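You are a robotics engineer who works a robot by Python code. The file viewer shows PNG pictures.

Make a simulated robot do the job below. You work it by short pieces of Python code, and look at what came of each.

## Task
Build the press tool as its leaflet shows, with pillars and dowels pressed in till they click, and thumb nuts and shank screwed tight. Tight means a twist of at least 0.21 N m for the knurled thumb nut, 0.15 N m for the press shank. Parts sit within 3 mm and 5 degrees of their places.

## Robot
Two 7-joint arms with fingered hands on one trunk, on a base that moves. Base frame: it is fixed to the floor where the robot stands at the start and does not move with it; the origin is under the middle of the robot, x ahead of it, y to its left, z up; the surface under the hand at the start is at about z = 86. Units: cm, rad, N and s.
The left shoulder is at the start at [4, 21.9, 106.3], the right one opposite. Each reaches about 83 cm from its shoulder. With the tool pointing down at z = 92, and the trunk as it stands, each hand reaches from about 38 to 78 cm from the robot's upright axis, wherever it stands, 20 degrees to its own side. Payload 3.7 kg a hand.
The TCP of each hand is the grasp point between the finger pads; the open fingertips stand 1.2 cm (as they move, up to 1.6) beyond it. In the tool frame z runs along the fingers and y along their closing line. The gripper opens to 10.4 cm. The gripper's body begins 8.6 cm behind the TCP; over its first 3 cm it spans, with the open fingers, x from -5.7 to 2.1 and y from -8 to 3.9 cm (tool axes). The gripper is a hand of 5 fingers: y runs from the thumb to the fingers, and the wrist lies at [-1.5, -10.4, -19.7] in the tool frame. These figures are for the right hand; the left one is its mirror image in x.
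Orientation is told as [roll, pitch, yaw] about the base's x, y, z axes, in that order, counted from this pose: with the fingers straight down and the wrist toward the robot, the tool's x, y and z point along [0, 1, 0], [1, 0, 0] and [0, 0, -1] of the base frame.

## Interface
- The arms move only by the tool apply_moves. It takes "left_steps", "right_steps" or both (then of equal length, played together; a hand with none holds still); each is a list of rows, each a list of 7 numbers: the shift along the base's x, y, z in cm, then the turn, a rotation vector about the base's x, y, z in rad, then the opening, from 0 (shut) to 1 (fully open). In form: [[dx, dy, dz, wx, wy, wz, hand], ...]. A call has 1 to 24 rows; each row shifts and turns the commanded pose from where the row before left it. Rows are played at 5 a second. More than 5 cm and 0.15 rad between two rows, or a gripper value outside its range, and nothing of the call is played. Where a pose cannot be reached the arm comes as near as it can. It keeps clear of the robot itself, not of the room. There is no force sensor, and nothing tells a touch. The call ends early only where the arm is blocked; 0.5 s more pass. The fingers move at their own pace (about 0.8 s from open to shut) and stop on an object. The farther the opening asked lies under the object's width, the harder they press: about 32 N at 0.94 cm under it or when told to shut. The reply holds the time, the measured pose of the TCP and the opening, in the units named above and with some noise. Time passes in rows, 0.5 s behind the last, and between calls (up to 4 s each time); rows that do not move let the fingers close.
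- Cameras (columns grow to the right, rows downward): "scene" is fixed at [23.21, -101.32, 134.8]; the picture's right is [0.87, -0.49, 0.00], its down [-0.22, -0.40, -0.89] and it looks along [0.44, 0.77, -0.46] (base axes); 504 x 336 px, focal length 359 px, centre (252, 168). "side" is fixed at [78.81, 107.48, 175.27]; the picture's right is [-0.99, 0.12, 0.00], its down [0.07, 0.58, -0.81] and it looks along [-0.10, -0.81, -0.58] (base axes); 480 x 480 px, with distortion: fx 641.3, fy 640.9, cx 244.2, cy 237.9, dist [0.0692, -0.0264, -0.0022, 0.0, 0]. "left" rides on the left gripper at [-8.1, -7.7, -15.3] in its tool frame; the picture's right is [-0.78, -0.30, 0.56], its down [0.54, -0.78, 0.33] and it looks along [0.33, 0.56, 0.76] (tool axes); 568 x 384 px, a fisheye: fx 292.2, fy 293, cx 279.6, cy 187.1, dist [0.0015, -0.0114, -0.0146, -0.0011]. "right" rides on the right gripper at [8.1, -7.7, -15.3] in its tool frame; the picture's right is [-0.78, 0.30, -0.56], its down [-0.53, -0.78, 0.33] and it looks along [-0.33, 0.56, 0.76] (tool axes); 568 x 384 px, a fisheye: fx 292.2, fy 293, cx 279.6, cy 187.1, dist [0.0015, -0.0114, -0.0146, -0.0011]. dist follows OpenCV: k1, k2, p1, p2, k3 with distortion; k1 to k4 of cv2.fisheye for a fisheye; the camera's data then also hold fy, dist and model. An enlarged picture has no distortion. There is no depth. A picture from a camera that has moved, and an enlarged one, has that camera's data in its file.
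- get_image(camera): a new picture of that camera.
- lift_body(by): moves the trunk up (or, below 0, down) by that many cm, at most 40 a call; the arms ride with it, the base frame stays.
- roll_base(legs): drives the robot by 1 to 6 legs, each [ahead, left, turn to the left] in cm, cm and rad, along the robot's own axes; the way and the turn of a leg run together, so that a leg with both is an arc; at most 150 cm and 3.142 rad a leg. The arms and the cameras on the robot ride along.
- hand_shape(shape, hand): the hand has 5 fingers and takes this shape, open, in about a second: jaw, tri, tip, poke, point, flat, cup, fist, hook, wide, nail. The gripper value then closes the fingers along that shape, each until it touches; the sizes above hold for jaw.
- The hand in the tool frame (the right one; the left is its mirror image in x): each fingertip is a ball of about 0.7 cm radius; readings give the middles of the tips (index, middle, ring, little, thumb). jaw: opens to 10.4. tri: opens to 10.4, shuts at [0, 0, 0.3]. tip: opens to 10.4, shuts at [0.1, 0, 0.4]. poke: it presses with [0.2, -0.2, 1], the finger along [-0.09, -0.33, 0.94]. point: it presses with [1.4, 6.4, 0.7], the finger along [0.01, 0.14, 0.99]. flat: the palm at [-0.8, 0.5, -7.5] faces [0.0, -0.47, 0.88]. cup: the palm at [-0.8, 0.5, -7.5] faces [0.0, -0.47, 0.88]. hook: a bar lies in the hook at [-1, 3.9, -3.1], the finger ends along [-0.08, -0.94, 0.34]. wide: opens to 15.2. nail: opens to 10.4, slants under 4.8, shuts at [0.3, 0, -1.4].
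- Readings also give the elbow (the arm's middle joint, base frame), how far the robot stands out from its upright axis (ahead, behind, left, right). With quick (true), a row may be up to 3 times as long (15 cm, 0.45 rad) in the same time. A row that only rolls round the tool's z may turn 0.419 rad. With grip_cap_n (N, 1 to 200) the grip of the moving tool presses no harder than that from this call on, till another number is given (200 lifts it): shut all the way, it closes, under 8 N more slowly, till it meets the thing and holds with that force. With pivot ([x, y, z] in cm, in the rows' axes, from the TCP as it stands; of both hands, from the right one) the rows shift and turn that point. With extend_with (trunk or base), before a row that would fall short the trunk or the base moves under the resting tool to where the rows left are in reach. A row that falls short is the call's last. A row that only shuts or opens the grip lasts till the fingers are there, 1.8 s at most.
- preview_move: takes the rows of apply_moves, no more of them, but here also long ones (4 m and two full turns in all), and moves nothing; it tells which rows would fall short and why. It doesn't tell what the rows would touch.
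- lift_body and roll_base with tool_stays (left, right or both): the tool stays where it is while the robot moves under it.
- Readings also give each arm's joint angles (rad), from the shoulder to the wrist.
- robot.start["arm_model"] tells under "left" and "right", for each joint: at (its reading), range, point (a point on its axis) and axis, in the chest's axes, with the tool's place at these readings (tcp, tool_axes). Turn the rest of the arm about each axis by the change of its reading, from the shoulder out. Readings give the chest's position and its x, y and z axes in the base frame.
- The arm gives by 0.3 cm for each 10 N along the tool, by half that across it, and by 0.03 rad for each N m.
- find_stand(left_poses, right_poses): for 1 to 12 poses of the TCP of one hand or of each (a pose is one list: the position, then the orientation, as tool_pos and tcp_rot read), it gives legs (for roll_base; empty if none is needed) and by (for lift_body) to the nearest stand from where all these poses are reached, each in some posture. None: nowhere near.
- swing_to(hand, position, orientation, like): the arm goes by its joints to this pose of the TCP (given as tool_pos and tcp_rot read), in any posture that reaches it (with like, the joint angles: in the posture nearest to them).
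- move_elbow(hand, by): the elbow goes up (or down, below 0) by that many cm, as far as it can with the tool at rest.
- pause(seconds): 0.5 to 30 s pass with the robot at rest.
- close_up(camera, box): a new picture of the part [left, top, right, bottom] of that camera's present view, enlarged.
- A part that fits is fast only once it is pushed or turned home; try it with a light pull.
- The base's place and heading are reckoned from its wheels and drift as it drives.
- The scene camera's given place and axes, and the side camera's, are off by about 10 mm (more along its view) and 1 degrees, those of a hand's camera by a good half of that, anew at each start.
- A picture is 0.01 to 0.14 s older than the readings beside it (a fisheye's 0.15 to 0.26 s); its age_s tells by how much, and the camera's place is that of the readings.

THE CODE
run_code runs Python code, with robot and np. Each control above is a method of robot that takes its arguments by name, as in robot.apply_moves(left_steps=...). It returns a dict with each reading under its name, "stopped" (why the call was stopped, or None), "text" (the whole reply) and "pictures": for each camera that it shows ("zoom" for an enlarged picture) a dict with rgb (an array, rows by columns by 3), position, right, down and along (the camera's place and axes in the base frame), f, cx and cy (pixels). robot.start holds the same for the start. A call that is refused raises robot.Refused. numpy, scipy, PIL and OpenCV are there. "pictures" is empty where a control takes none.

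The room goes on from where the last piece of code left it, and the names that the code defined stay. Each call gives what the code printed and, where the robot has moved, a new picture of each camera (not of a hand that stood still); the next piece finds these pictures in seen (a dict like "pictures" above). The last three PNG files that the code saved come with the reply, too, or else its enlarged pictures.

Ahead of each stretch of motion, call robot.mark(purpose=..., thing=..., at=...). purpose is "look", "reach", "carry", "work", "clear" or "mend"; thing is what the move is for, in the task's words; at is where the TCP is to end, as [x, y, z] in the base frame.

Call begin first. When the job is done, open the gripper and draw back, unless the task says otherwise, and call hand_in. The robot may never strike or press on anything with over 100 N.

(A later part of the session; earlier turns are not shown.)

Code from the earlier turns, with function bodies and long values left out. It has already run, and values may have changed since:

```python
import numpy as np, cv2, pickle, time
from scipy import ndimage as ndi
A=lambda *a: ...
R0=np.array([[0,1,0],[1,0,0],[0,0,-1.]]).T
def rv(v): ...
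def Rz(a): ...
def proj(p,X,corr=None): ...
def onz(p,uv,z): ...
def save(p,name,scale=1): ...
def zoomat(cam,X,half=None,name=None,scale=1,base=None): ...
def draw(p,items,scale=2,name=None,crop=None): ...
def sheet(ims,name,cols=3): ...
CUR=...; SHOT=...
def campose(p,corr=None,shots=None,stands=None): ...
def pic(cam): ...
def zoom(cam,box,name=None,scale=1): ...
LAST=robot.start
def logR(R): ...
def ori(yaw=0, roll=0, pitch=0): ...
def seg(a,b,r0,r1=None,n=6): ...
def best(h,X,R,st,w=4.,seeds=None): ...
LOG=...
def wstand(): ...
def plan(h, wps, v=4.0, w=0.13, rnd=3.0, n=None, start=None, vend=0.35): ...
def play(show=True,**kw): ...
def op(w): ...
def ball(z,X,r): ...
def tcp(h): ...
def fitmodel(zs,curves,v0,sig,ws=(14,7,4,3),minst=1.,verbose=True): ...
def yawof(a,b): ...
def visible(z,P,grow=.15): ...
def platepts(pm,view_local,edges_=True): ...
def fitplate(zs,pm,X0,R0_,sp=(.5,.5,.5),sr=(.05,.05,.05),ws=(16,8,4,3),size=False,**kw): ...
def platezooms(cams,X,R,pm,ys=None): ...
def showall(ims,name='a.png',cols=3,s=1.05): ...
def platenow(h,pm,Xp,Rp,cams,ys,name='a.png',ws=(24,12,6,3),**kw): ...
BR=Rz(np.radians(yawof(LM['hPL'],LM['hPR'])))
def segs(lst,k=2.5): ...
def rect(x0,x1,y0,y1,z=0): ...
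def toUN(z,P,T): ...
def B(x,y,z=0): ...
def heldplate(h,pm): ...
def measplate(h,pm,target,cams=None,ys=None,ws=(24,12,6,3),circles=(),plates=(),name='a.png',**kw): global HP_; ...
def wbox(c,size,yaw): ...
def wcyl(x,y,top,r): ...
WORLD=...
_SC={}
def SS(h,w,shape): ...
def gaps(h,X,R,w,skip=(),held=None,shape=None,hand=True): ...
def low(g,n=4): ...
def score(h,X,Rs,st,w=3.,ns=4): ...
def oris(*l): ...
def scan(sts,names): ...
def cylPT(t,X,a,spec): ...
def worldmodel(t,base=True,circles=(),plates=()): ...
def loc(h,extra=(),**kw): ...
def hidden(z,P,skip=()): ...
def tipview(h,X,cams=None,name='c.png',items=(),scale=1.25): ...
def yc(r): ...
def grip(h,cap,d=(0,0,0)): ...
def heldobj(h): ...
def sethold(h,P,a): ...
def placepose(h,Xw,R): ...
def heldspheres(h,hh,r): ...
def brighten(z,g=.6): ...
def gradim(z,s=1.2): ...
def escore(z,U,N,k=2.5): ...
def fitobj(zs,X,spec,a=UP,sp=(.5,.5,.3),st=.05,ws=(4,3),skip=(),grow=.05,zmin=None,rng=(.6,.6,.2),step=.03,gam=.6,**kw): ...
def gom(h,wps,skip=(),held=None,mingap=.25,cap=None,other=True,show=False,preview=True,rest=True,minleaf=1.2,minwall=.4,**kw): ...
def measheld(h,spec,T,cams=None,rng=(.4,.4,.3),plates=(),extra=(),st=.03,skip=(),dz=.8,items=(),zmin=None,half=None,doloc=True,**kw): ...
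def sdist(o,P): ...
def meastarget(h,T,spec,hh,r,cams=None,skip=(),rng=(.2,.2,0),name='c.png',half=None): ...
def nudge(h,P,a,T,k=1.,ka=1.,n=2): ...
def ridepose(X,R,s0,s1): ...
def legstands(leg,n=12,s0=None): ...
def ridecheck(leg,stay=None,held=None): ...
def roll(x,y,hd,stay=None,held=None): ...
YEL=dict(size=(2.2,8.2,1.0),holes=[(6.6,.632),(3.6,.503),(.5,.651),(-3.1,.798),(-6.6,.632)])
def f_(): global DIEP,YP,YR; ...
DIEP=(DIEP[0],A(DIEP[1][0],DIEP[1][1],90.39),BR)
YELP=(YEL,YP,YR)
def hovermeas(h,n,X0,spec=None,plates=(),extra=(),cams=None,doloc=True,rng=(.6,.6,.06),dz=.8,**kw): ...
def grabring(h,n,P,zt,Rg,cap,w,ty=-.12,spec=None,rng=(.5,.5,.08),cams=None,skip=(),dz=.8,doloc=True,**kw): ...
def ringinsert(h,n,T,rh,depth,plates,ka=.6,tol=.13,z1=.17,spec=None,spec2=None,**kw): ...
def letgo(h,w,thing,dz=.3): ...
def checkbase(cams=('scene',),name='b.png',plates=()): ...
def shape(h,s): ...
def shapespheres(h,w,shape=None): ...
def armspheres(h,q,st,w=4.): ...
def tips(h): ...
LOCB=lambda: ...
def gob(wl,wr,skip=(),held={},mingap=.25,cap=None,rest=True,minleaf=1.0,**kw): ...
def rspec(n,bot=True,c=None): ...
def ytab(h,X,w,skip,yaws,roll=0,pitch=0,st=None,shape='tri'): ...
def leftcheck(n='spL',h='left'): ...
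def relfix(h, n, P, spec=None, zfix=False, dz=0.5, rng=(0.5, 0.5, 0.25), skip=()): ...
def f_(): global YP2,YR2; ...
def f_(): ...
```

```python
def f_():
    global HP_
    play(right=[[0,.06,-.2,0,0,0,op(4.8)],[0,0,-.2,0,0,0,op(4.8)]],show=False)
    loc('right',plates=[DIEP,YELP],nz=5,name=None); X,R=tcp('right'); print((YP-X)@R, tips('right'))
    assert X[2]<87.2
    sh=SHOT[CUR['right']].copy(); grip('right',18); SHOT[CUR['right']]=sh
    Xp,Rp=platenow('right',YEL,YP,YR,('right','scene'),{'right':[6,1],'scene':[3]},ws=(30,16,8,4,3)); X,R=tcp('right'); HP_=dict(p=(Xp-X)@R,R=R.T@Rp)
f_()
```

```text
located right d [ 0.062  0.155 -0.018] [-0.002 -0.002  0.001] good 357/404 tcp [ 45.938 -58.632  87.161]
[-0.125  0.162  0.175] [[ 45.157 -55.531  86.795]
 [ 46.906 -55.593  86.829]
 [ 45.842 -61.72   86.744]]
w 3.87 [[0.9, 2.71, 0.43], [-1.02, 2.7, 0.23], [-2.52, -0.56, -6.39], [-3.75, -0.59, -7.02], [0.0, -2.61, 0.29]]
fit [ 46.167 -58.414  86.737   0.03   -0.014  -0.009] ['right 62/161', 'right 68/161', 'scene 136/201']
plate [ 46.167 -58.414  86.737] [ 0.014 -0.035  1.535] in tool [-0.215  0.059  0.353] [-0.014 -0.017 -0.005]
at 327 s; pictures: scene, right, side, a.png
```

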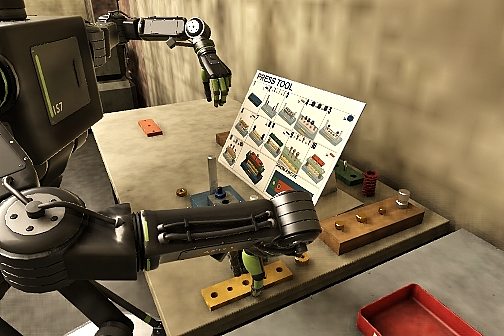

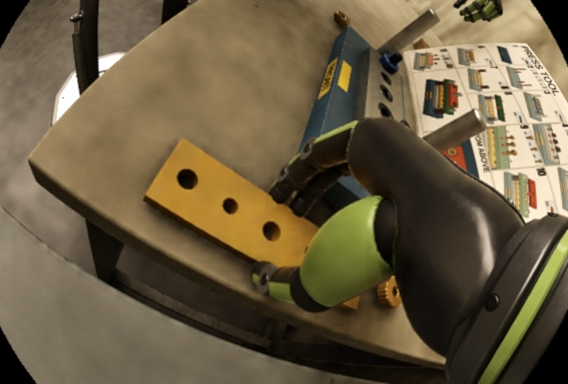

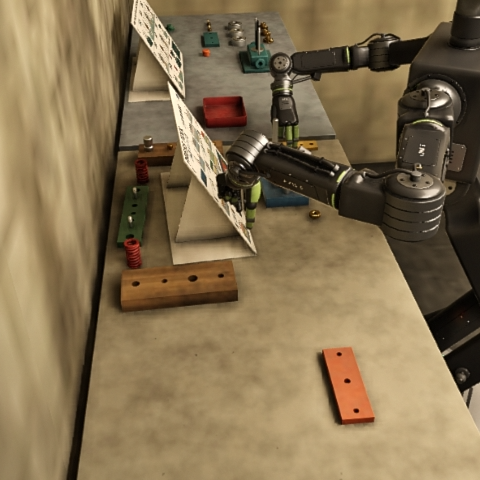

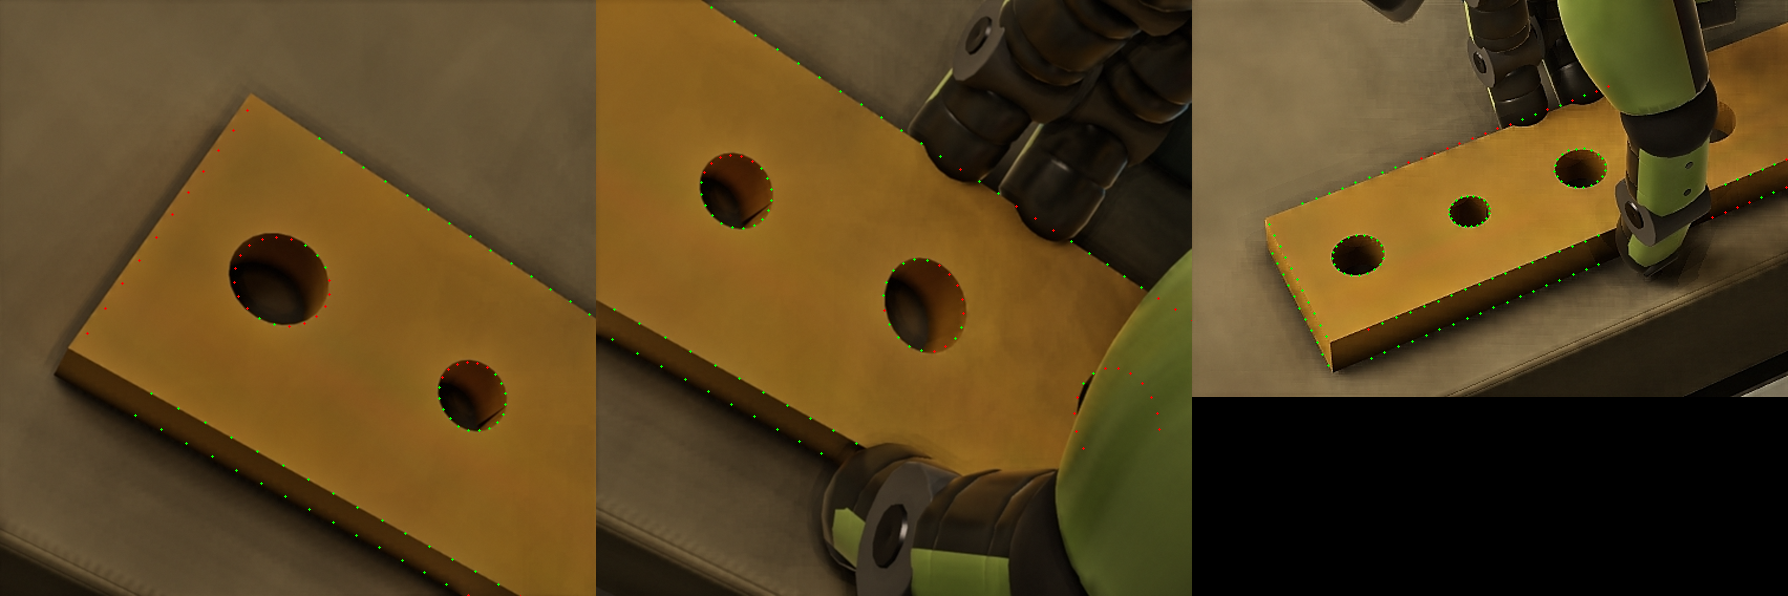

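```python
def f_():
    global HP_
    Xp,Rp,ims=fitplate(platezooms(('scene',),YP,YR,YEL,{'scene':[3,-3]}),YEL,YP,YR,sp=(.3,.3,.02),sr=(.003,.003,.02),ws=(8,4,3)); print(Xp-YP,logR(Rp@YR.T)); showall(ims,'a.png')
    SHOT[CUR['right']]=A(0,0,0,.06,.15,0); loc('right',plates=[DIEP,(YEL,Xp,Rp)],nz=5,ws=(12,6,4,3)); X,R=tcp('right'); print((Xp-X)@R,logR(R0@R.T@Rp), tips('right')); HP_=dict(p=(Xp-X)@R,R=R.T@Rp)
f_()
```

```text
fit [ 46.06  -58.625  86.978  -0.002  -0.001   0.004] ['scene 136/201', 'scene 94/201']
[-0.009 -0.155 -0.013] [-0.002 -0.001  0.004]
located right d [ 0.041  0.03  -0.02 ] [-0.    -0.002  0.001] good 318/394 tcp [ 45.929 -58.595  87.088]
[-0.133 -0.027  0.109] [-0.002  0.018  0.009] [[ 45.115 -55.851  86.704]
 [ 47.034 -55.926  86.902]
 [ 45.846 -61.199  86.754]]
at 327 s; pictures: a.png, b.png
```

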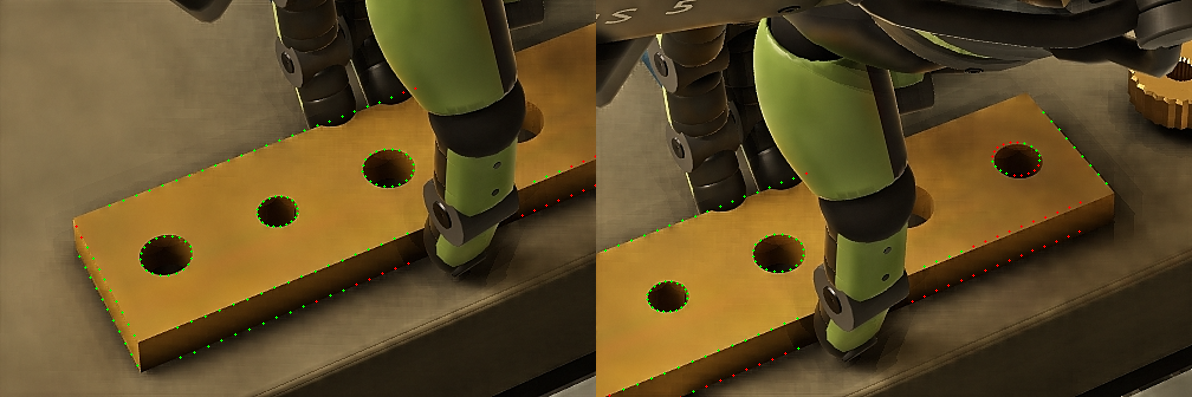

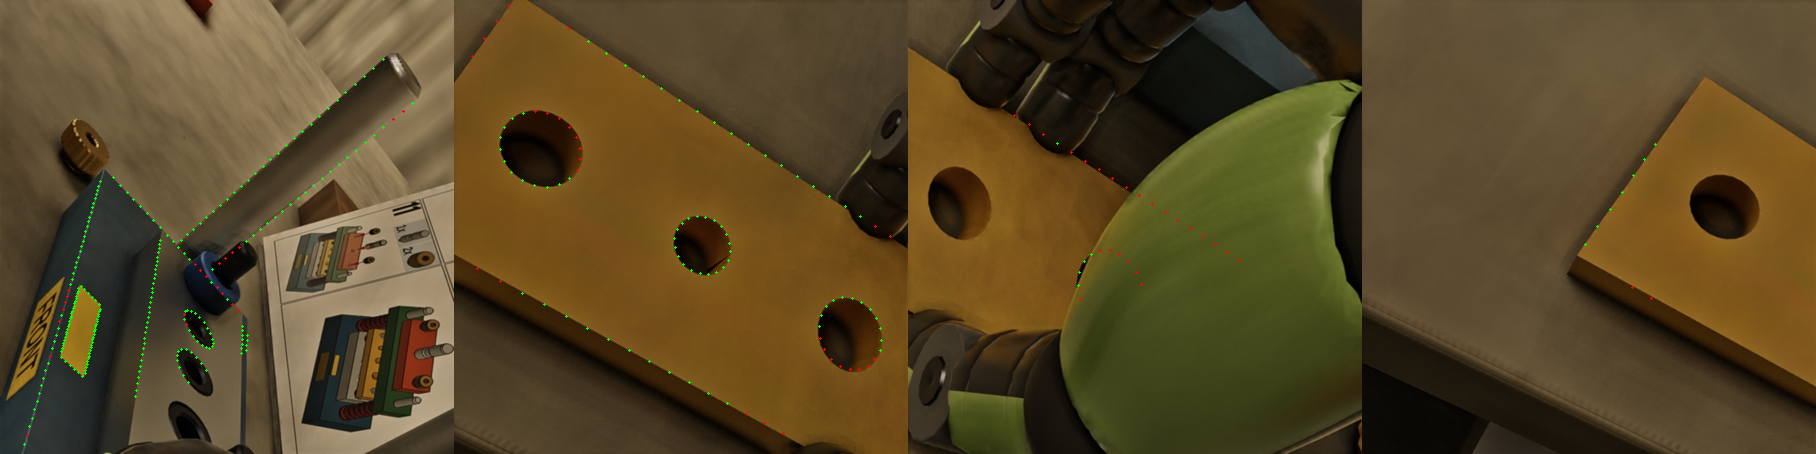

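```python
src='''
def fitplate2(zs,pm,X0,R0_,sp=(.3,.3,.3),sr=(.03,.03,.03),seed=0,ws=(4,3),PT=None,skip=None,**kw):
    zs=[brighten(z,.75) for z in zs if z is not None]; rs=np.random.RandomState(seed); sig=A(*sp,*sr); D=[]
    for z in zs:
        t=campose(z)[1]; P,T=(PT or platepts)(pm,(t-X0)@R0_); Pw=P@R0_.T+X0; m=visible(z,Pw,.25); U=proj(z,Pw); H,W=z['rgb'].shape[:2]; m&=(U[:,0]>2)&(U[:,0]<W-2)&(U[:,1]>2)&(U[:,1]<H-2)&(((Pw-t)@campose(z)[0])[:,2]>0)
        if skip is not None: m&=~hidden(z,Pw,skip)
        if m.sum()>5: D.append((z,P[m],T[m]))
    def cur(i,z,v): R=rv(v[3:6])@R0_; return toUN(z,D[i][1]@R.T+X0+v[:3],D[i][2]@R.T)
    L=[]
    for i,(z,P,T) in enumerate(D):
        U,N=cur(i,z,np.zeros(6)); J=np.stack([(cur(i,z,e*sig*.1)[0]-cur(i,z,-e*sig*.1)[0])/.2 for e in np.eye(6)]); Jn=np.einsum('kpc,pc->kp',J,N)
        s=np.arange(-90,90.1,.5); E=escore(z,U[:,None]+s[None,:,None]*N[:,None],N[:,None]); L.append((Jn,E))
    Jn=np.hstack([l[0] for l in L]); E=np.vstack([l[1] for l in L]); idx=np.arange(len(E)); G=rs.randn(3000,6); G[0]=0
    for blur,k in((10,1),(7,.4),(5,.2),(3,.1),(2,.05),(1,.025),(1,.012)):
        Eb=np.maximum(ndi.maximum_filter1d(E,int(blur*2)+1,axis=1)*.6,0); Eb=ndi.gaussian_filter1d(Eb,blur,axis=1)+ndi.gaussian_filter1d(E,blur,axis=1)
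        S=Eb[idx[None],np.clip((G@Jn*2+180.5).astype(int),0,360)].mean(1)-.004*(G**2).sum(1); top=G[np.argsort(-S)[:120]]; C=np.cov(top.T)*.5+np.eye(6)*(k*.2)**2
        G=np.vstack([top,top[rs.randint(0,120,2880)]+rs.multivariate_normal(np.zeros(6),C,2880)*rs.rand(2880,1)])
    v0=top[0]*sig
    v,ims=fitmodel([d[0] for d in D],cur,v0,sig,ws=ws,**kw); return X0+v[:3],rv(v[3:6])@R0_,ims
def measplate(h,pm,target=None,cams=None,ys=None,name='a.png',doloc=True,sp=(.15,.15,.15),sr=(.025,.025,.025),skip=(),PT=None,ends=None,**kw):
    global HP_
    Xp,Rp=heldplate(h,pm)
    if doloc: loc(h,boxes=[(Xp,Rp,pm['size'])],**{'name':None,**kw}); Xp,Rp=heldplate(h,pm)
    s=1 if h=='right' else -1
    zs=platezooms(cams or (h,'scene'),Xp,Rp,pm,ys or {h:[6*s,1*s],'scene':[3.5,-3.5]}); Xp,Rp,ims=fitplate2(zs,pm,Xp,Rp,sp=sp,sr=sr,skip=skip,PT=PT); showall(ims,name,cols=3 if len(ims)!=4 else 2)
    X,R=tcp(h); HP_=dict(p=(Xp-X)@R,R=R.T@Rp); print('held',HP_['p'],logR(R0@HP_['R']),'plate',Xp,'rot',logR(BR.T@Rp) if target is not None else logR(Rp))
    if target is not None: print(' ends',[((Xp+Rp@A(0,y,-pm['size'][2]))-target)@BR-A(0,y,0) for y in ends or (pm['holes'][0][0],pm['holes'][-1][0])])
    return Xp,Rp
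'''
open('lib18.py','w').write(src); exec(src)
def f_():
    WORLD.pop('yellow',None); sh=SHOT[CUR['right']].copy()
    robot.mark(purpose='carry',thing='yellow stripper plate',at=list(map(float,B(0,0,3.7))))
    play(right=[[0,0,d,0,0,0,0] for d in(.3,.5,.5,.3)],show=False); print(LAST['right_grip_width'],LAST['right_fingertips'])
    measplate('right',YEL,plates=[DIEP],sr=(.05,.05,.05))
f_()
```

```text
3.8 [[0.9, 2.71, 0.43], [-0.79, 2.78, 0.39], [-2.53, -0.53, -6.5], [-3.69, -0.48, -7.15], [0.0, -2.61, 0.29]]
located right d [ 0.027  0.228 -0.228] [ 0.003 -0.001  0.002] good 236/262 tcp [ 46.036 -58.382  88.312]
fit [ 0.008  0.027 -0.135 -0.007  0.019 -0.004] ['right 96/96', 'right 72/96', 'scene 152/152', 'scene 136/136']
held [-0.14  -0.003  0.245] [0.016 0.025 0.004] plate [ 46.176 -58.384  88.067] rot [0.014 0.017 1.547]
at 329 s; pictures: scene, right, side, a.png
```

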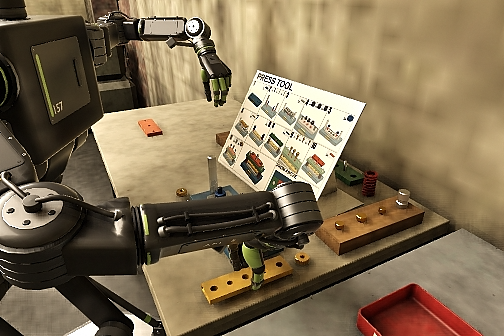

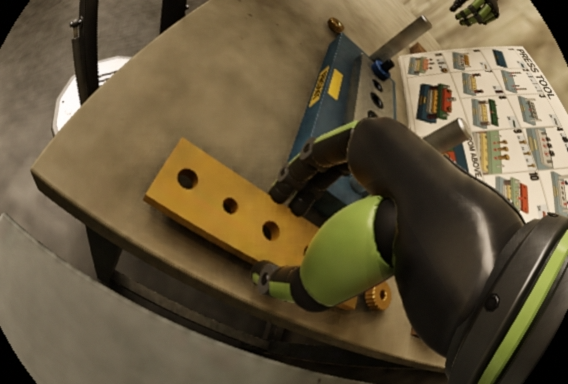

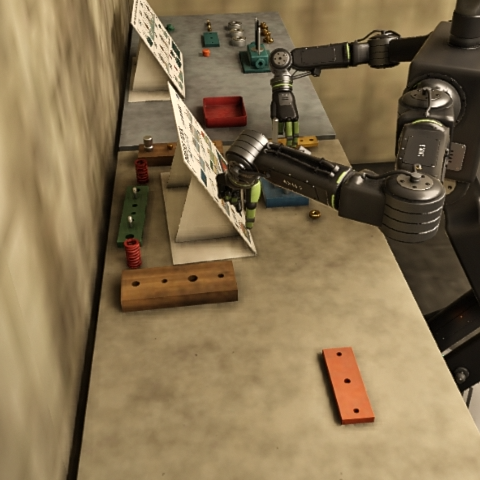

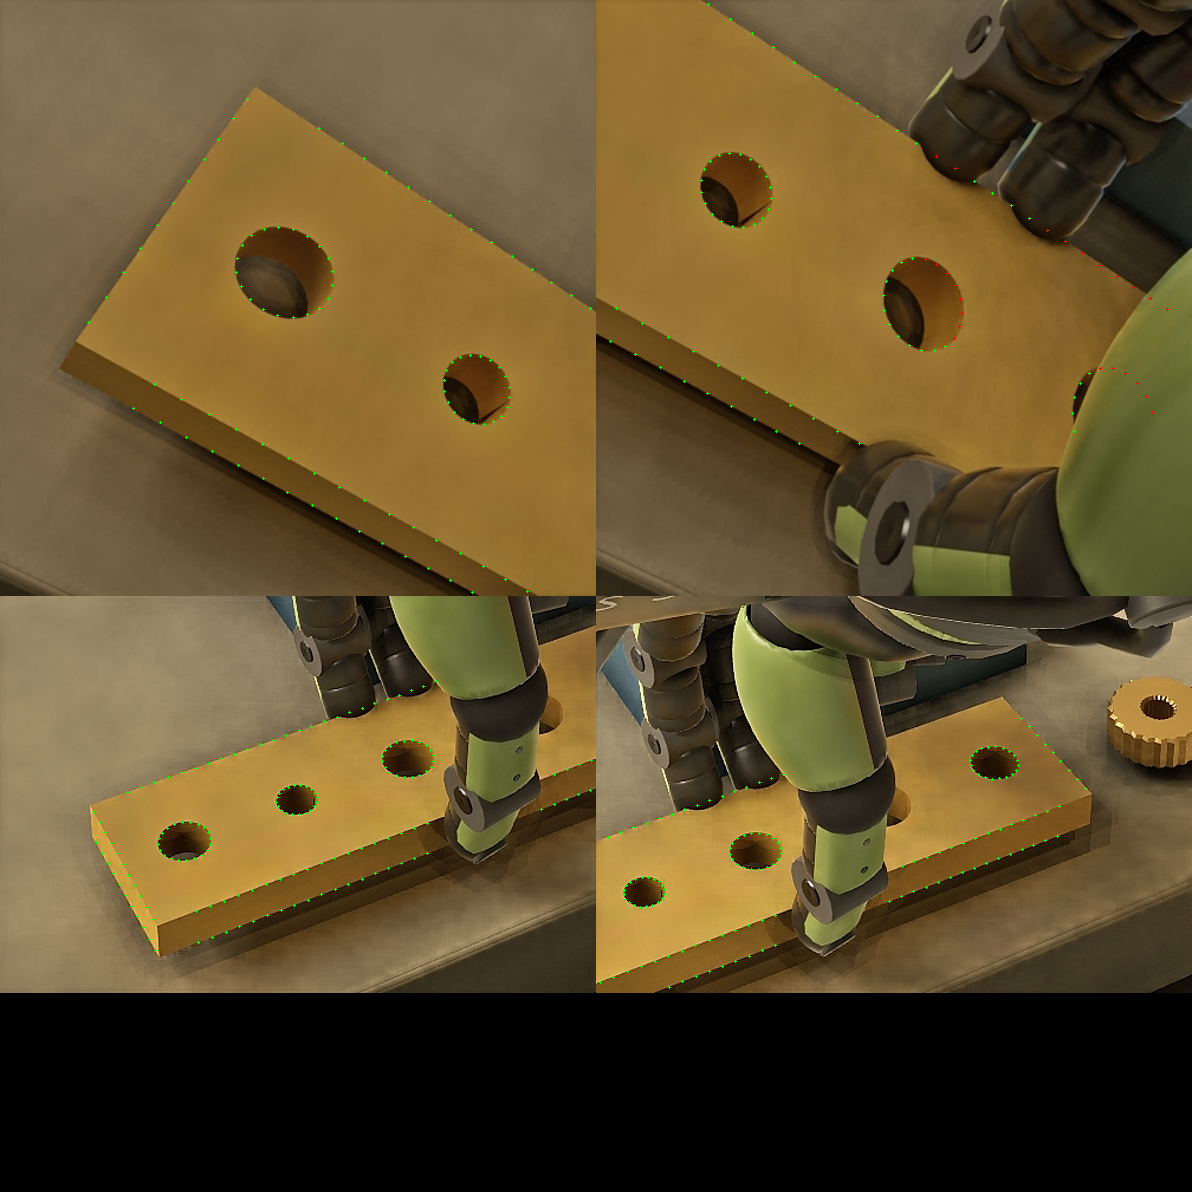

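```python
src='''
def platespheres(pm):
    hx,hy,th=pm['size']; P=np.vstack([segs(rect(-hx,hx,-hy,hy,z),1.5)[0] for z in(0,-th)]+[A([[sx*hx,sy*hy,z] for sx in(1,-1) for sy in(1,-1) for z in(0,-th)])]); return np.hstack([P@HP_['R'].T+HP_['p'],np.zeros((len(P),1))])
def platepose(Xtop,Rw=None):
    R=(BR if Rw is None else Rw)@HP_['R'].T; return A(Xtop)-R@HP_['p'],R
'''
open('lib18.py','a').write(src); exec(src)
def f_():
    X,R=tcp('right'); Xp,Rp=platepose(B(.02,0,4+1+.6))
    gom('right',[(A(44,-57.5,92.5),None,None,2),(A(41,-50.5,94.5),Rz(np.radians(45))@Rp,None,3),(A(42.5,-41.5,95),Rp,None,3),(Xp+A(-3,0,.4),Rp,None,2.5),(Xp,None,None,1.5)],held=platespheres(YEL),rnd=3,w=.11,skip=('bench',))
    print(LAST['right_fingertips'])
    measplate('right',YEL,B(0.02,0,4),plates=[DIEP],skip=('die','base'))
f_()
```

```text
right 23 rows {'leaf': (13.29, 23), 'wall': (42.95, 23), 'chest': (11.55, 18), 'armz': (102.76, 23), '-err': (-0.01, 23), 'jm': (0.09, 17)} q [ 1.027  0.583 -1.26   2.117  0.657 -1.36   0.872] elb [ 20.629 -61.861 108.562]
gaps right {'DL': (0.8, 21.7), 'DR': (0.8, 21.7), 'PL': (1.31, 22.7), 'PR': (1.44, 21), 'sp1': (2.03, 23), 'sp2': (2.03, 23), 'base': (2.28, 1.7)}
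arm-arm (28.0, 19)
preview: ['every row is in reach']
at [ 51.726 -40.5    94.623] want [ 51.872 -40.481  94.618] q [1.014, 0.585, -1.237, 2.119, 0.663, -1.37, 0.853] w 0.01
[[0.9, 0.34, 0.42], [-1.06, 0.18, 0.23], [-2.56, -0.55, -6.65], [-3.73, -0.62, -7.11], [0.0, 0.05, 0.16]]
located right d [ 0.1   -0.025 -0.043] [ 0.002 -0.002 -0.002] good 174/238 tcp [ 51.827 -40.525  94.58 ]
fit [-0.141 -0.068 -0.085 -0.007 -0.006 -0.005] ['right 28/94', 'right 13/69', 'scene 62/144', 'scene 71/156']
held [-0.21  -0.144  0.327] [ 0.009  0.019 -0.001] plate [ 51.685 -40.736  94.253] rot [-0.005 -0.005 -0.005]
 ends [array([-0.144, -0.12 ,  0.445]), array([-0.213, -0.119,  0.509])]
at 335 s; pictures: scene, right, side, a.png
```

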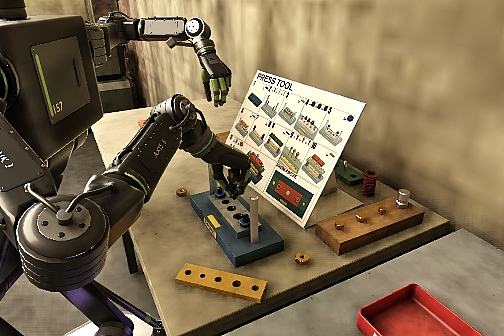

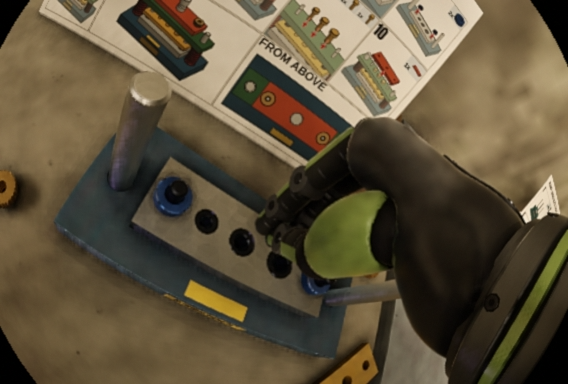

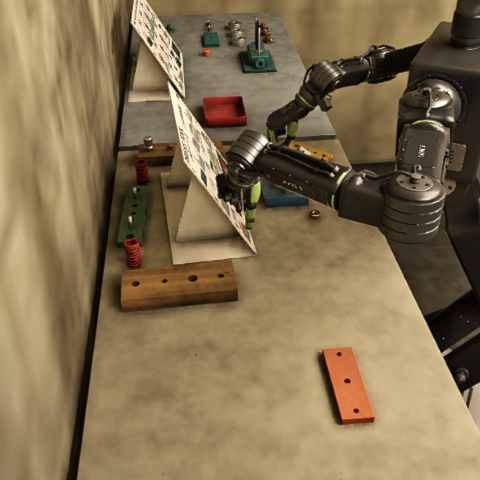

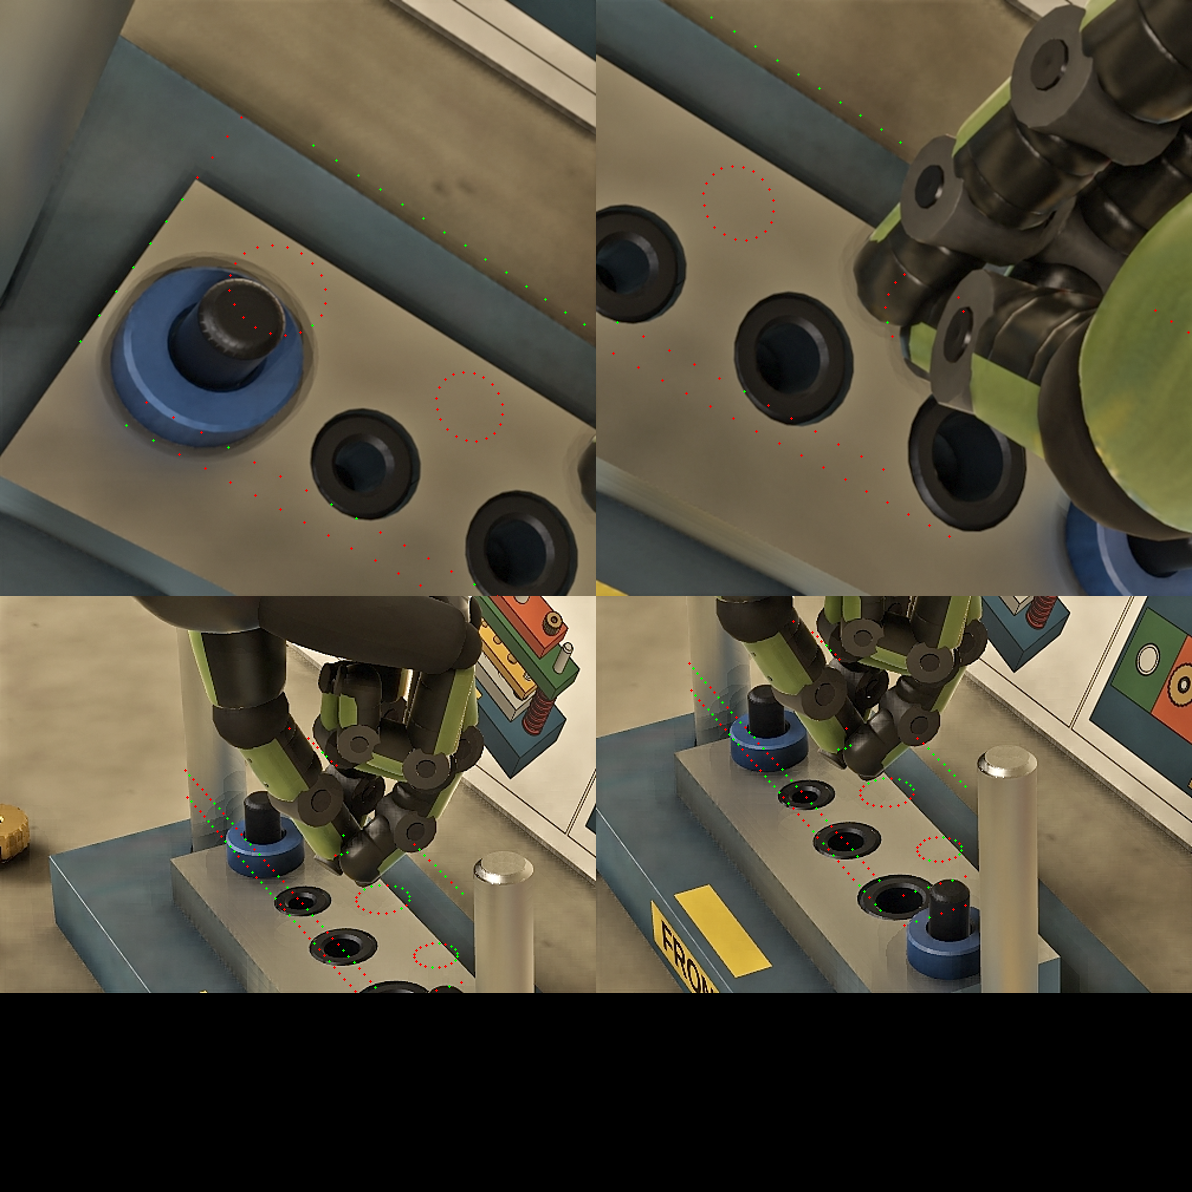

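```python
def f_():
    global YP,YR,YELP
    b=pic('scene'); z=zoom('scene',[168,250,276,322]); save(z,'c.png',2)
    a,c=onz(b,(188,272.5),87.),onz(b,(255.5,288),87.); print(a,c,np.linalg.norm(a-c))
    X0=(a+c)/2; R_=Rz(np.radians(yawof(a,c))); zs=platezooms(('scene','side'),X0,R_,YEL,{'scene':[3.5,-3.5]})
    YP,YR,ims=fitplate2(zs,YEL,X0,R_,sp=(.3,.3,.02),sr=(.003,.003,.03)); print(YP,np.degrees(logR(YR))); showall(ims,'a.png'); YELP=(YEL,YP,YR)
    WORLD['yellow']=wbox(YP,(2.2,8.2,1),np.degrees(logR(YR))[2])
    checkbase()
    print([(l['t'],l['right_grip_width']) for l in LOG[-8:]])
f_()
```

```text
[ 37.396 -50.953  87.   ] [ 46.439 -60.652  87.   ] 13.261402650766623
fit [-0.005  0.011  0.008  0.001  0.    -0.004] ['scene 192/192', 'scene 200/200']
[ 41.912 -55.791  87.008] [ 0.051 -0.01  42.76 ]
fit [0.007 0.001 0.001] ['scene 118/243', 'scene 184/243']
[(324.0, 4.8), (324.5, 4.8), (326.6, 3.87), (327.1, 3.87), (328.4, 3.8), (328.9, 3.8), (334.5, 0.01), (335.0, 0.01)]
at 335 s; pictures: c.png, a.png, b.png
```

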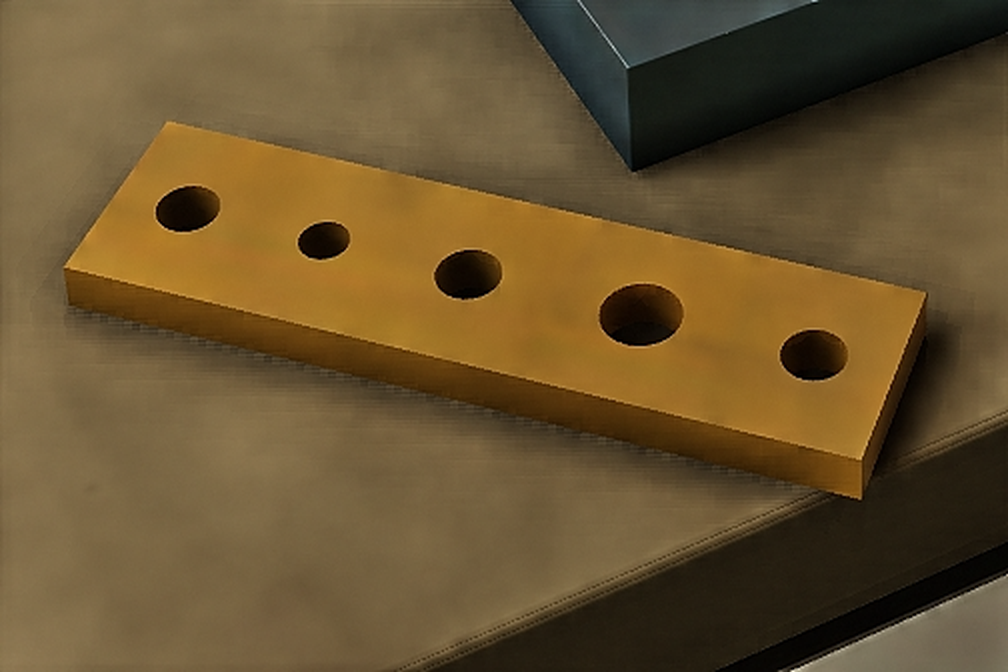

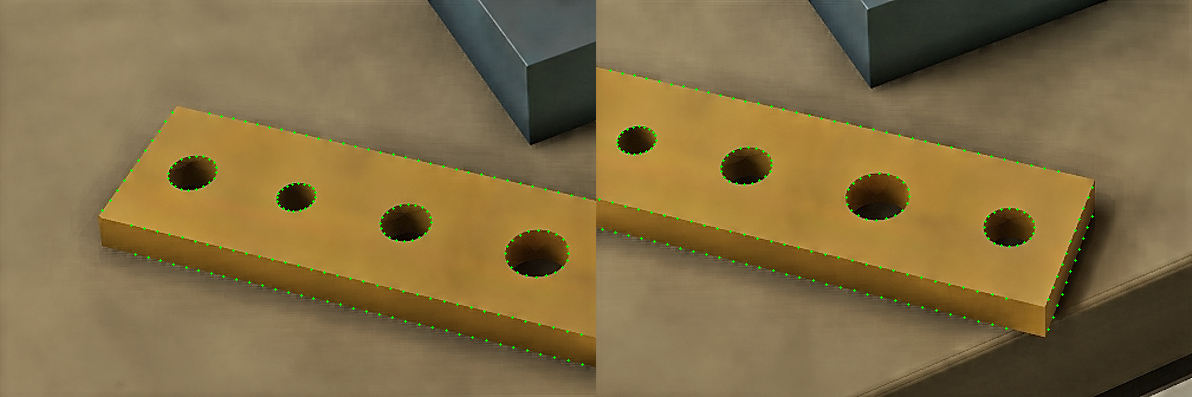

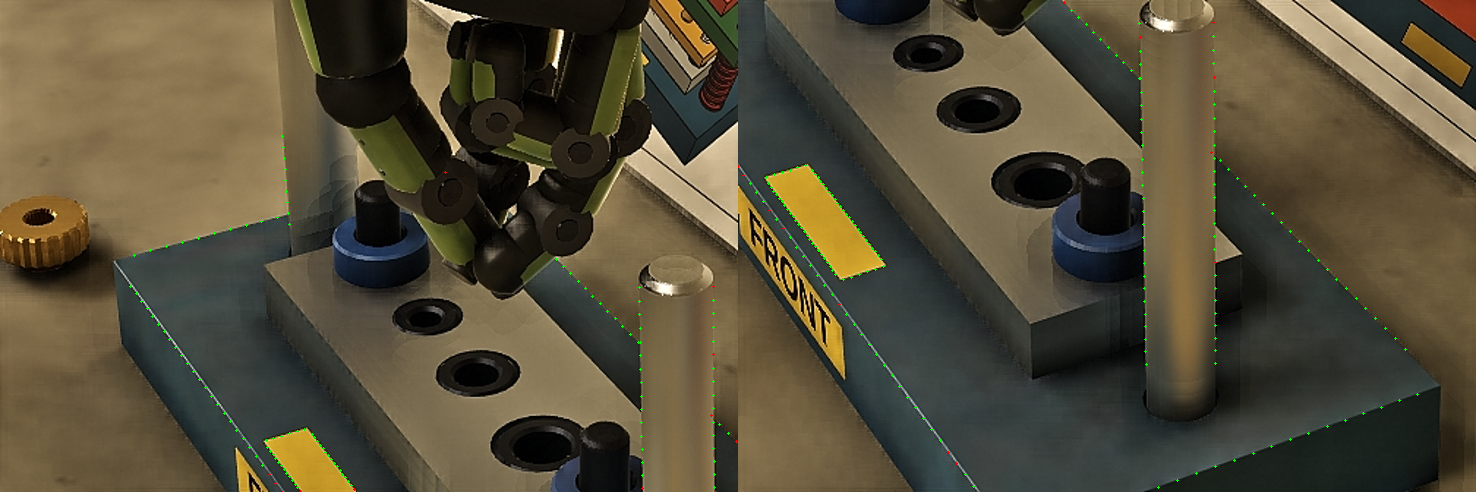

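```python
def f_():
    robot.mark(purpose='mend',thing='fallen stripper plate',at=[41.9,-55.8,87.])
    shape('right','nail')
    X,R=tcp('right')
    play(right=plan('right',[(X+A(-5,-1,.5),None,op(4.8),2)],rnd=0,n=4),show=False); print(LAST['right_grip_width'],LAST['right_fingertips'])
    loc('right',plates=[DIEP],name=None)
    X,R=tcp('right'); z=zoomat('scene',X-A(0,0,-1),24); z2=zoomat('right',X,70)
    it=lambda z:[('loop',ball(z,p,.67),(0,255,255)) for p in tips('right')]+[('line',A([X+R@A(0,y,zz) for y in(-4,4)]),(255,255,0)) for zz in(0,1)]
    sheet([draw(brighten(z),it(z),2.2),draw(brighten(z2),it(z2),1.3)],'a.png',1)
f_()
```

```text
nail 9.07 [[0.08, 5.67, 0.23], [-0.89, -0.49, -4.59], [-2.48, -0.71, -5.91], [-3.71, -0.77, -6.47], [0.01, -5.55, 0.22]]
4.95 [[0.07, 3.13, -1.33], [-0.79, -0.44, -4.72], [-2.57, -0.75, -5.46], [-3.57, -0.97, -6.28], [0.09, -3.11, -1.35]]
located right d [ 0.294  0.078 -0.033] [ 0.001 -0.001 -0.   ] good 309/340 tcp [ 46.792 -41.561  94.947]
at 339 s; pictures: scene, right, side, a.png
```

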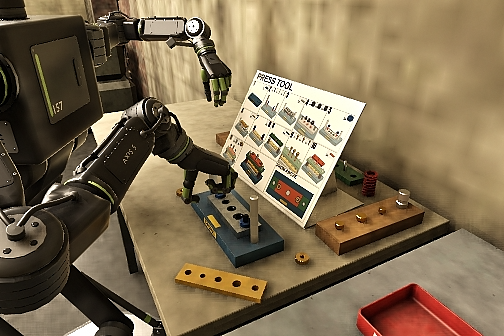

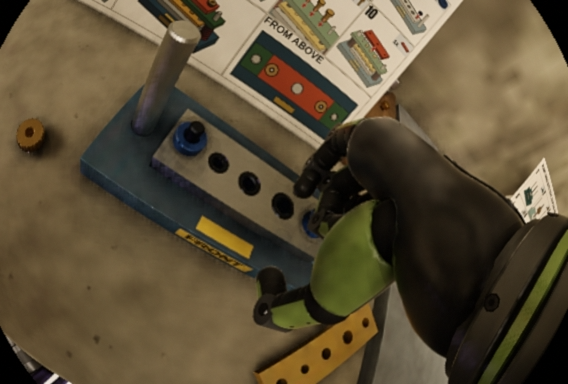

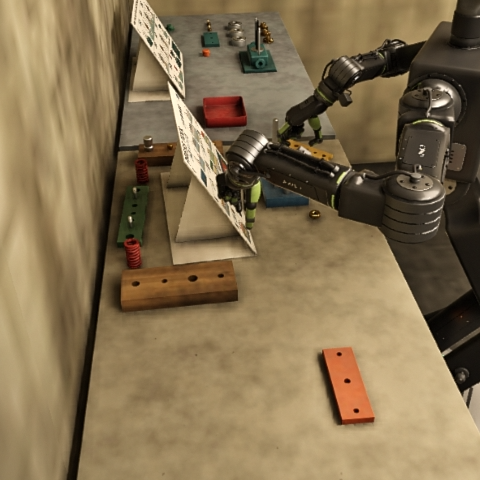

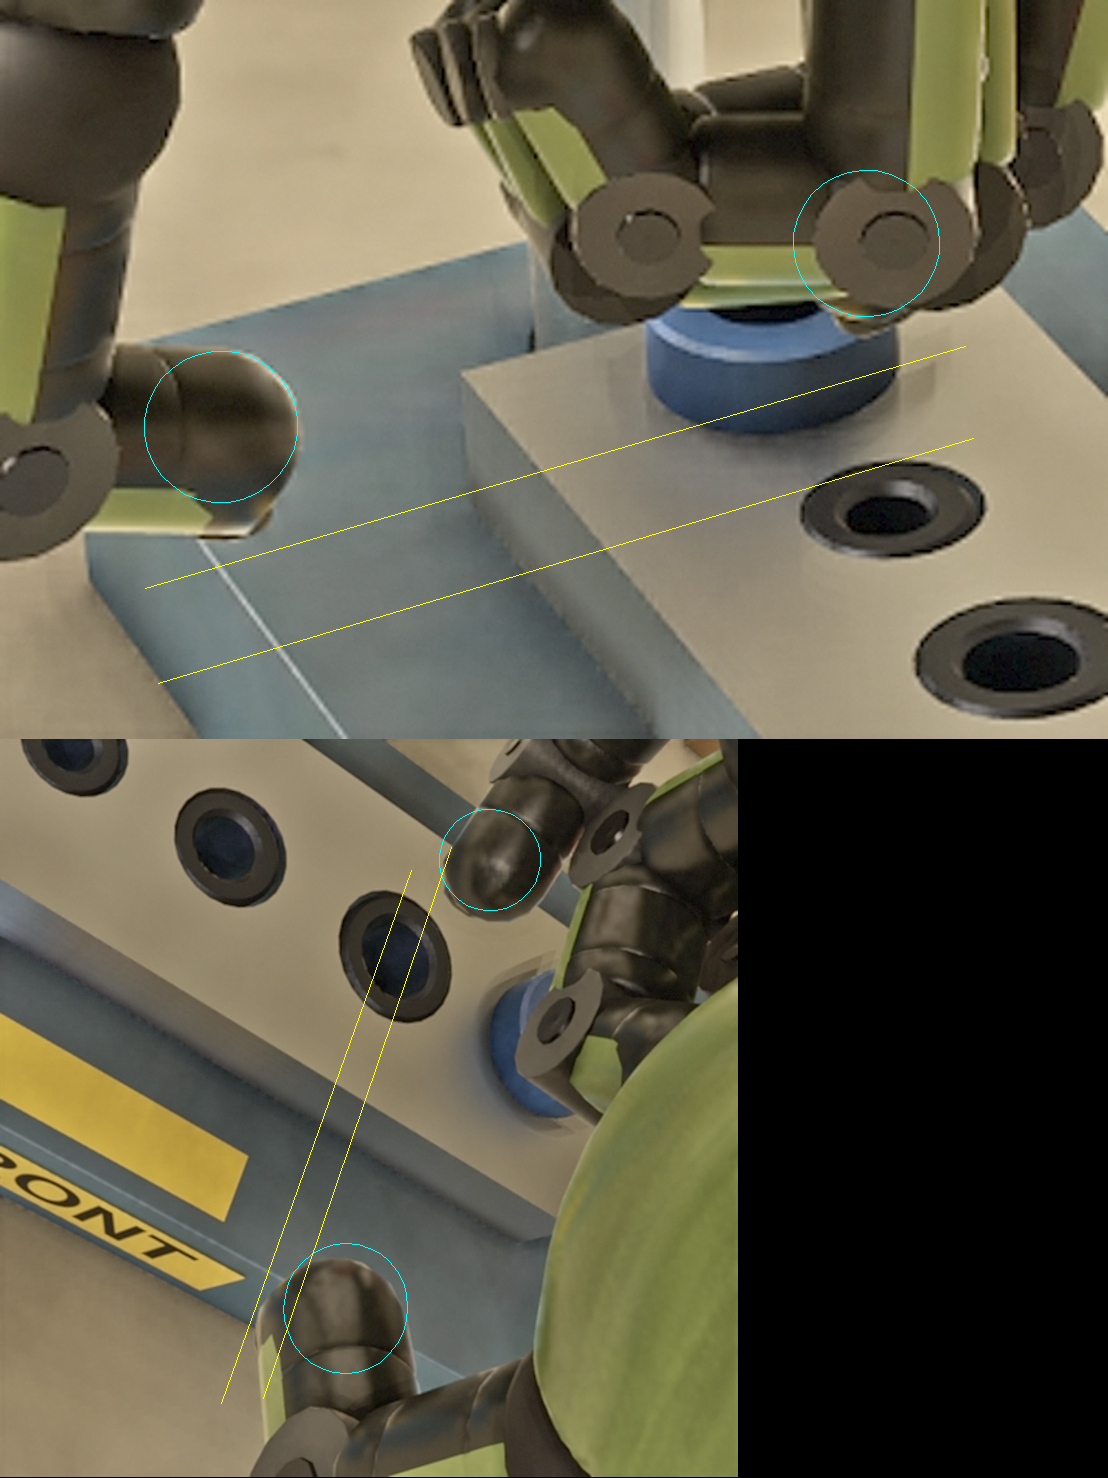

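```python
src='''
_ss0=globals().get('_ss0') or shapespheres
def shapespheres(h,w,shape=None):
    shape=shape or LAST[h+'_shape']; S=_ss0(h,w,shape)
    if shape=='nail' and w<5.6:
        k=w/2+.7; dip=(.3,k+1.7,-1.8); pip=(.7,k+2.1,-4.4); ip=(0,-k-1.75,-1.8); mc=(0,-k-1.4,-4.6)
        N=np.vstack([seg((.07,k,-1.35),dip,.7,.75,3),seg(dip,pip,.75,.9,3),seg(pip,(1.15,2.7,-8.6),.9,1.,5),seg((0,-k,-1.35),ip,.7,.85,3),seg(ip,mc,.85,1.1,3),seg(mc,(0,-4.4-.2*k,-8.5),1.2,1.8,4)])
        if h=='left': N[:,0]*=-1
        S=np.vstack([N[:11],S[11:38],N[11:],S[48:]])
    return S
'''
open('lib18.py','a').write(src); exec(src); _SC.clear()
def f_():
    X,R=tcp('right'); S=shapespheres('right',4.85); ims=[]
    for c,hf in(('scene',42),('side',40),('left',40)):
        z=zoomat(c,X+A(0,0,5),hf)
        if z: ims.append(draw(brighten(z),[('loop',ball(z,X+R@s[:3],s[3]),(0,255,255)) for s in np.vstack([S[:11],S[38:48]])],1.8 if c=='scene' else 1.7))
    sheet(ims[:2],'a.png',2)
f_()
```

```text
at 339 s; pictures: a.png
```

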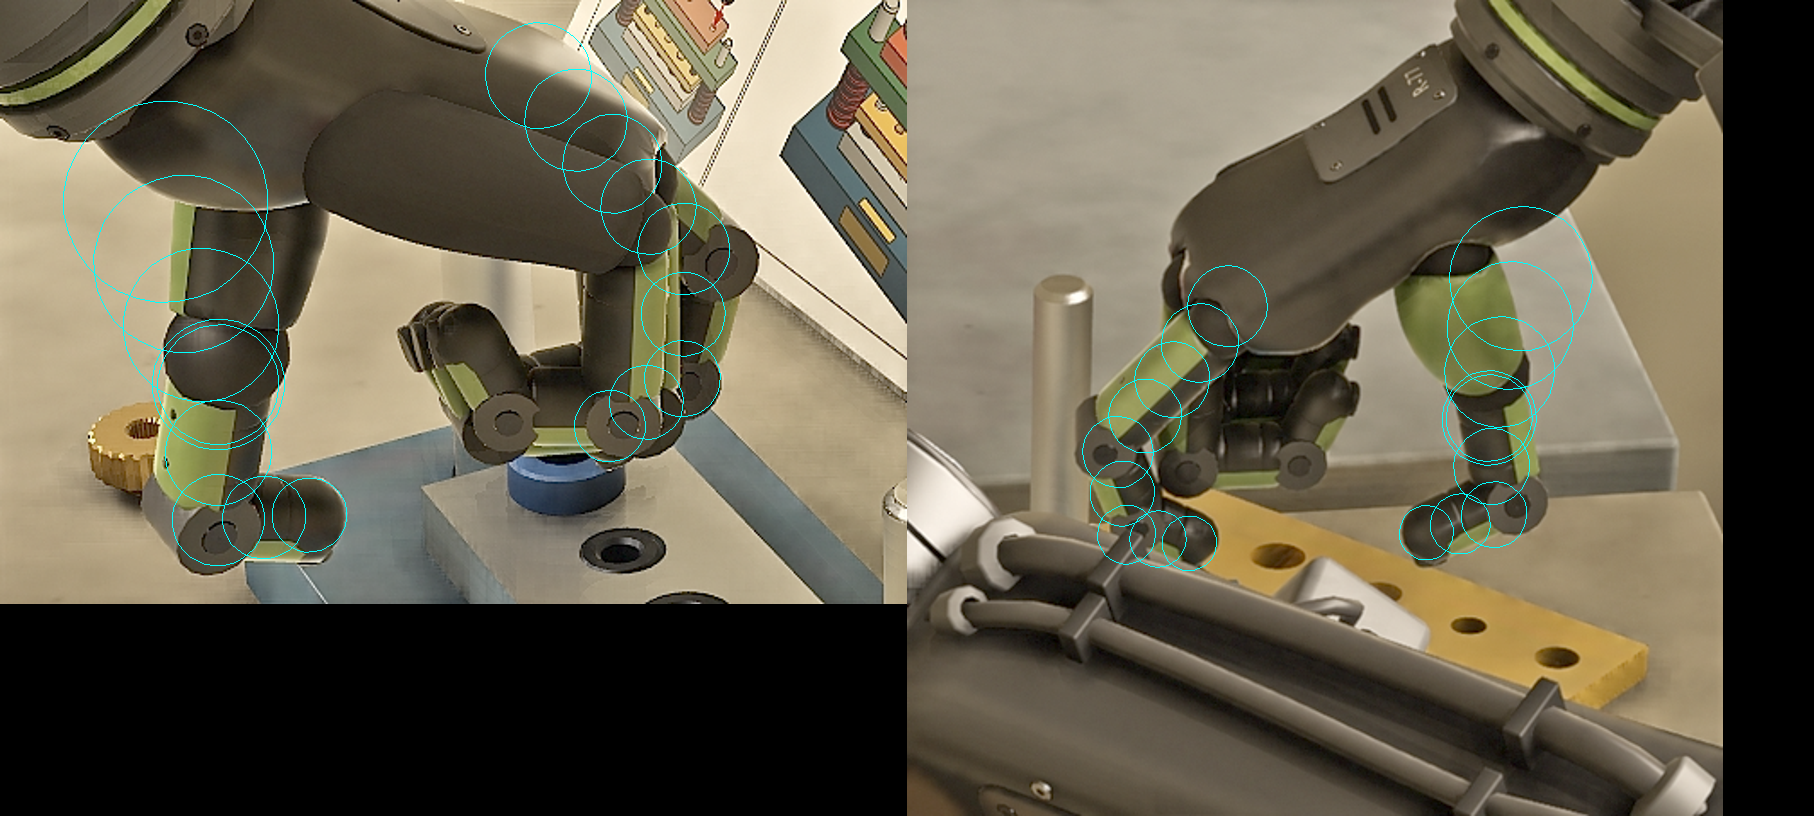

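```python
src=src.replace('(.3,k+1.7,-1.8)','(.3,k+1.8,-1.8)').replace('k+2.1,-4.4','k+2.55,-4.4').replace('-k-1.75','-k-2.0').replace('-k-1.4,','-k-1.5,'); open('lib18.py','a').write(src); exec(src); _SC.clear()
def f_():
    yaw=np.degrees(logR(YR))[2]; Rg=ori(yaw)
    for off in(0,1.5,2.5,3,3.5):
        Xg=YP+YR@A(0,off,0); Xg[2]=85.55; print(off,low(gaps('right',Xg,Rg,4.85,skip=('yellow',)),4),best('right',Xg,Rg,wstand())[0])
    Xg=YP+YR@A(0,3,0); Xg[2]=85.55; X,R=tcp('right')
    gom('right',[(A(41,-48,95),ori(25),None),(Xg+A(0,0,6),Rg,None),(Xg+A(0,0,1.5),None,None,2)],rnd=3,skip=('bench',))
    loc('right',plates=[DIEP,YELP],nz=5); X,R=tcp('right'); print((YP-X)@R,logR(R0@R.T@YR),(tips('right')-YP)@YR)
    tipview('right',X+A(0,0,1))
f_()
```

```text
0 {'base': -0.15, 'bench': 0.2, 'die': 3.35, 'PR': 4.35} 7.734087754665017
1.5 {'bench': 0.2, 'base': 0.89, 'die': 3.69, 'PR': 5.41} 7.119205360598066
2.5 {'bench': 0.2, 'base': 1.58, 'die': 4.16, 'sp2': 5.98} 6.72088197649007
3 {'bench': 0.2, 'base': 1.74, 'die': 4.45, 'PR': 6.13} 6.5250133933101795
3.5 {'bench': 0.2, 'base': 1.69, 'die': 4.77, 'PR': 6.23} 6.33123005046855
right 10 rows {'leaf': (15.41, 0), 'wall': (45.03, 0), 'chest': (13.04, 0), 'armz': (101.78, 10), '-err': (-0.01, 5), 'jm': (0.22, 2)} q [ 0.923  1.115 -1.287  1.887  1.642 -0.844 -0.744] elb [  4.896 -65.709 113.303]
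gaps right {'yellow': (0.96, 10), 'base': (2.14, 10)}
arm-arm (29.0, 0)
preview: ['every row is in reach']
at [ 39.837 -53.473  87.252] want [ 39.876 -53.589  87.05 ] q [0.911, 1.117, -1.267, 1.901, 1.627, -0.846, -0.724] w 4.86
located right d [ 0.078 -0.008 -0.065] [0.001 0.004 0.001] good 281/315 tcp [ 39.916 -53.482  87.188]
[-3.052 -0.089  0.177] [-0.    -0.001  0.004] [[ 3.233  3.108  1.506]
 [-3.086  3.155  1.62 ]]
at 342 s; pictures: scene, right, side, b.png, c.png
```

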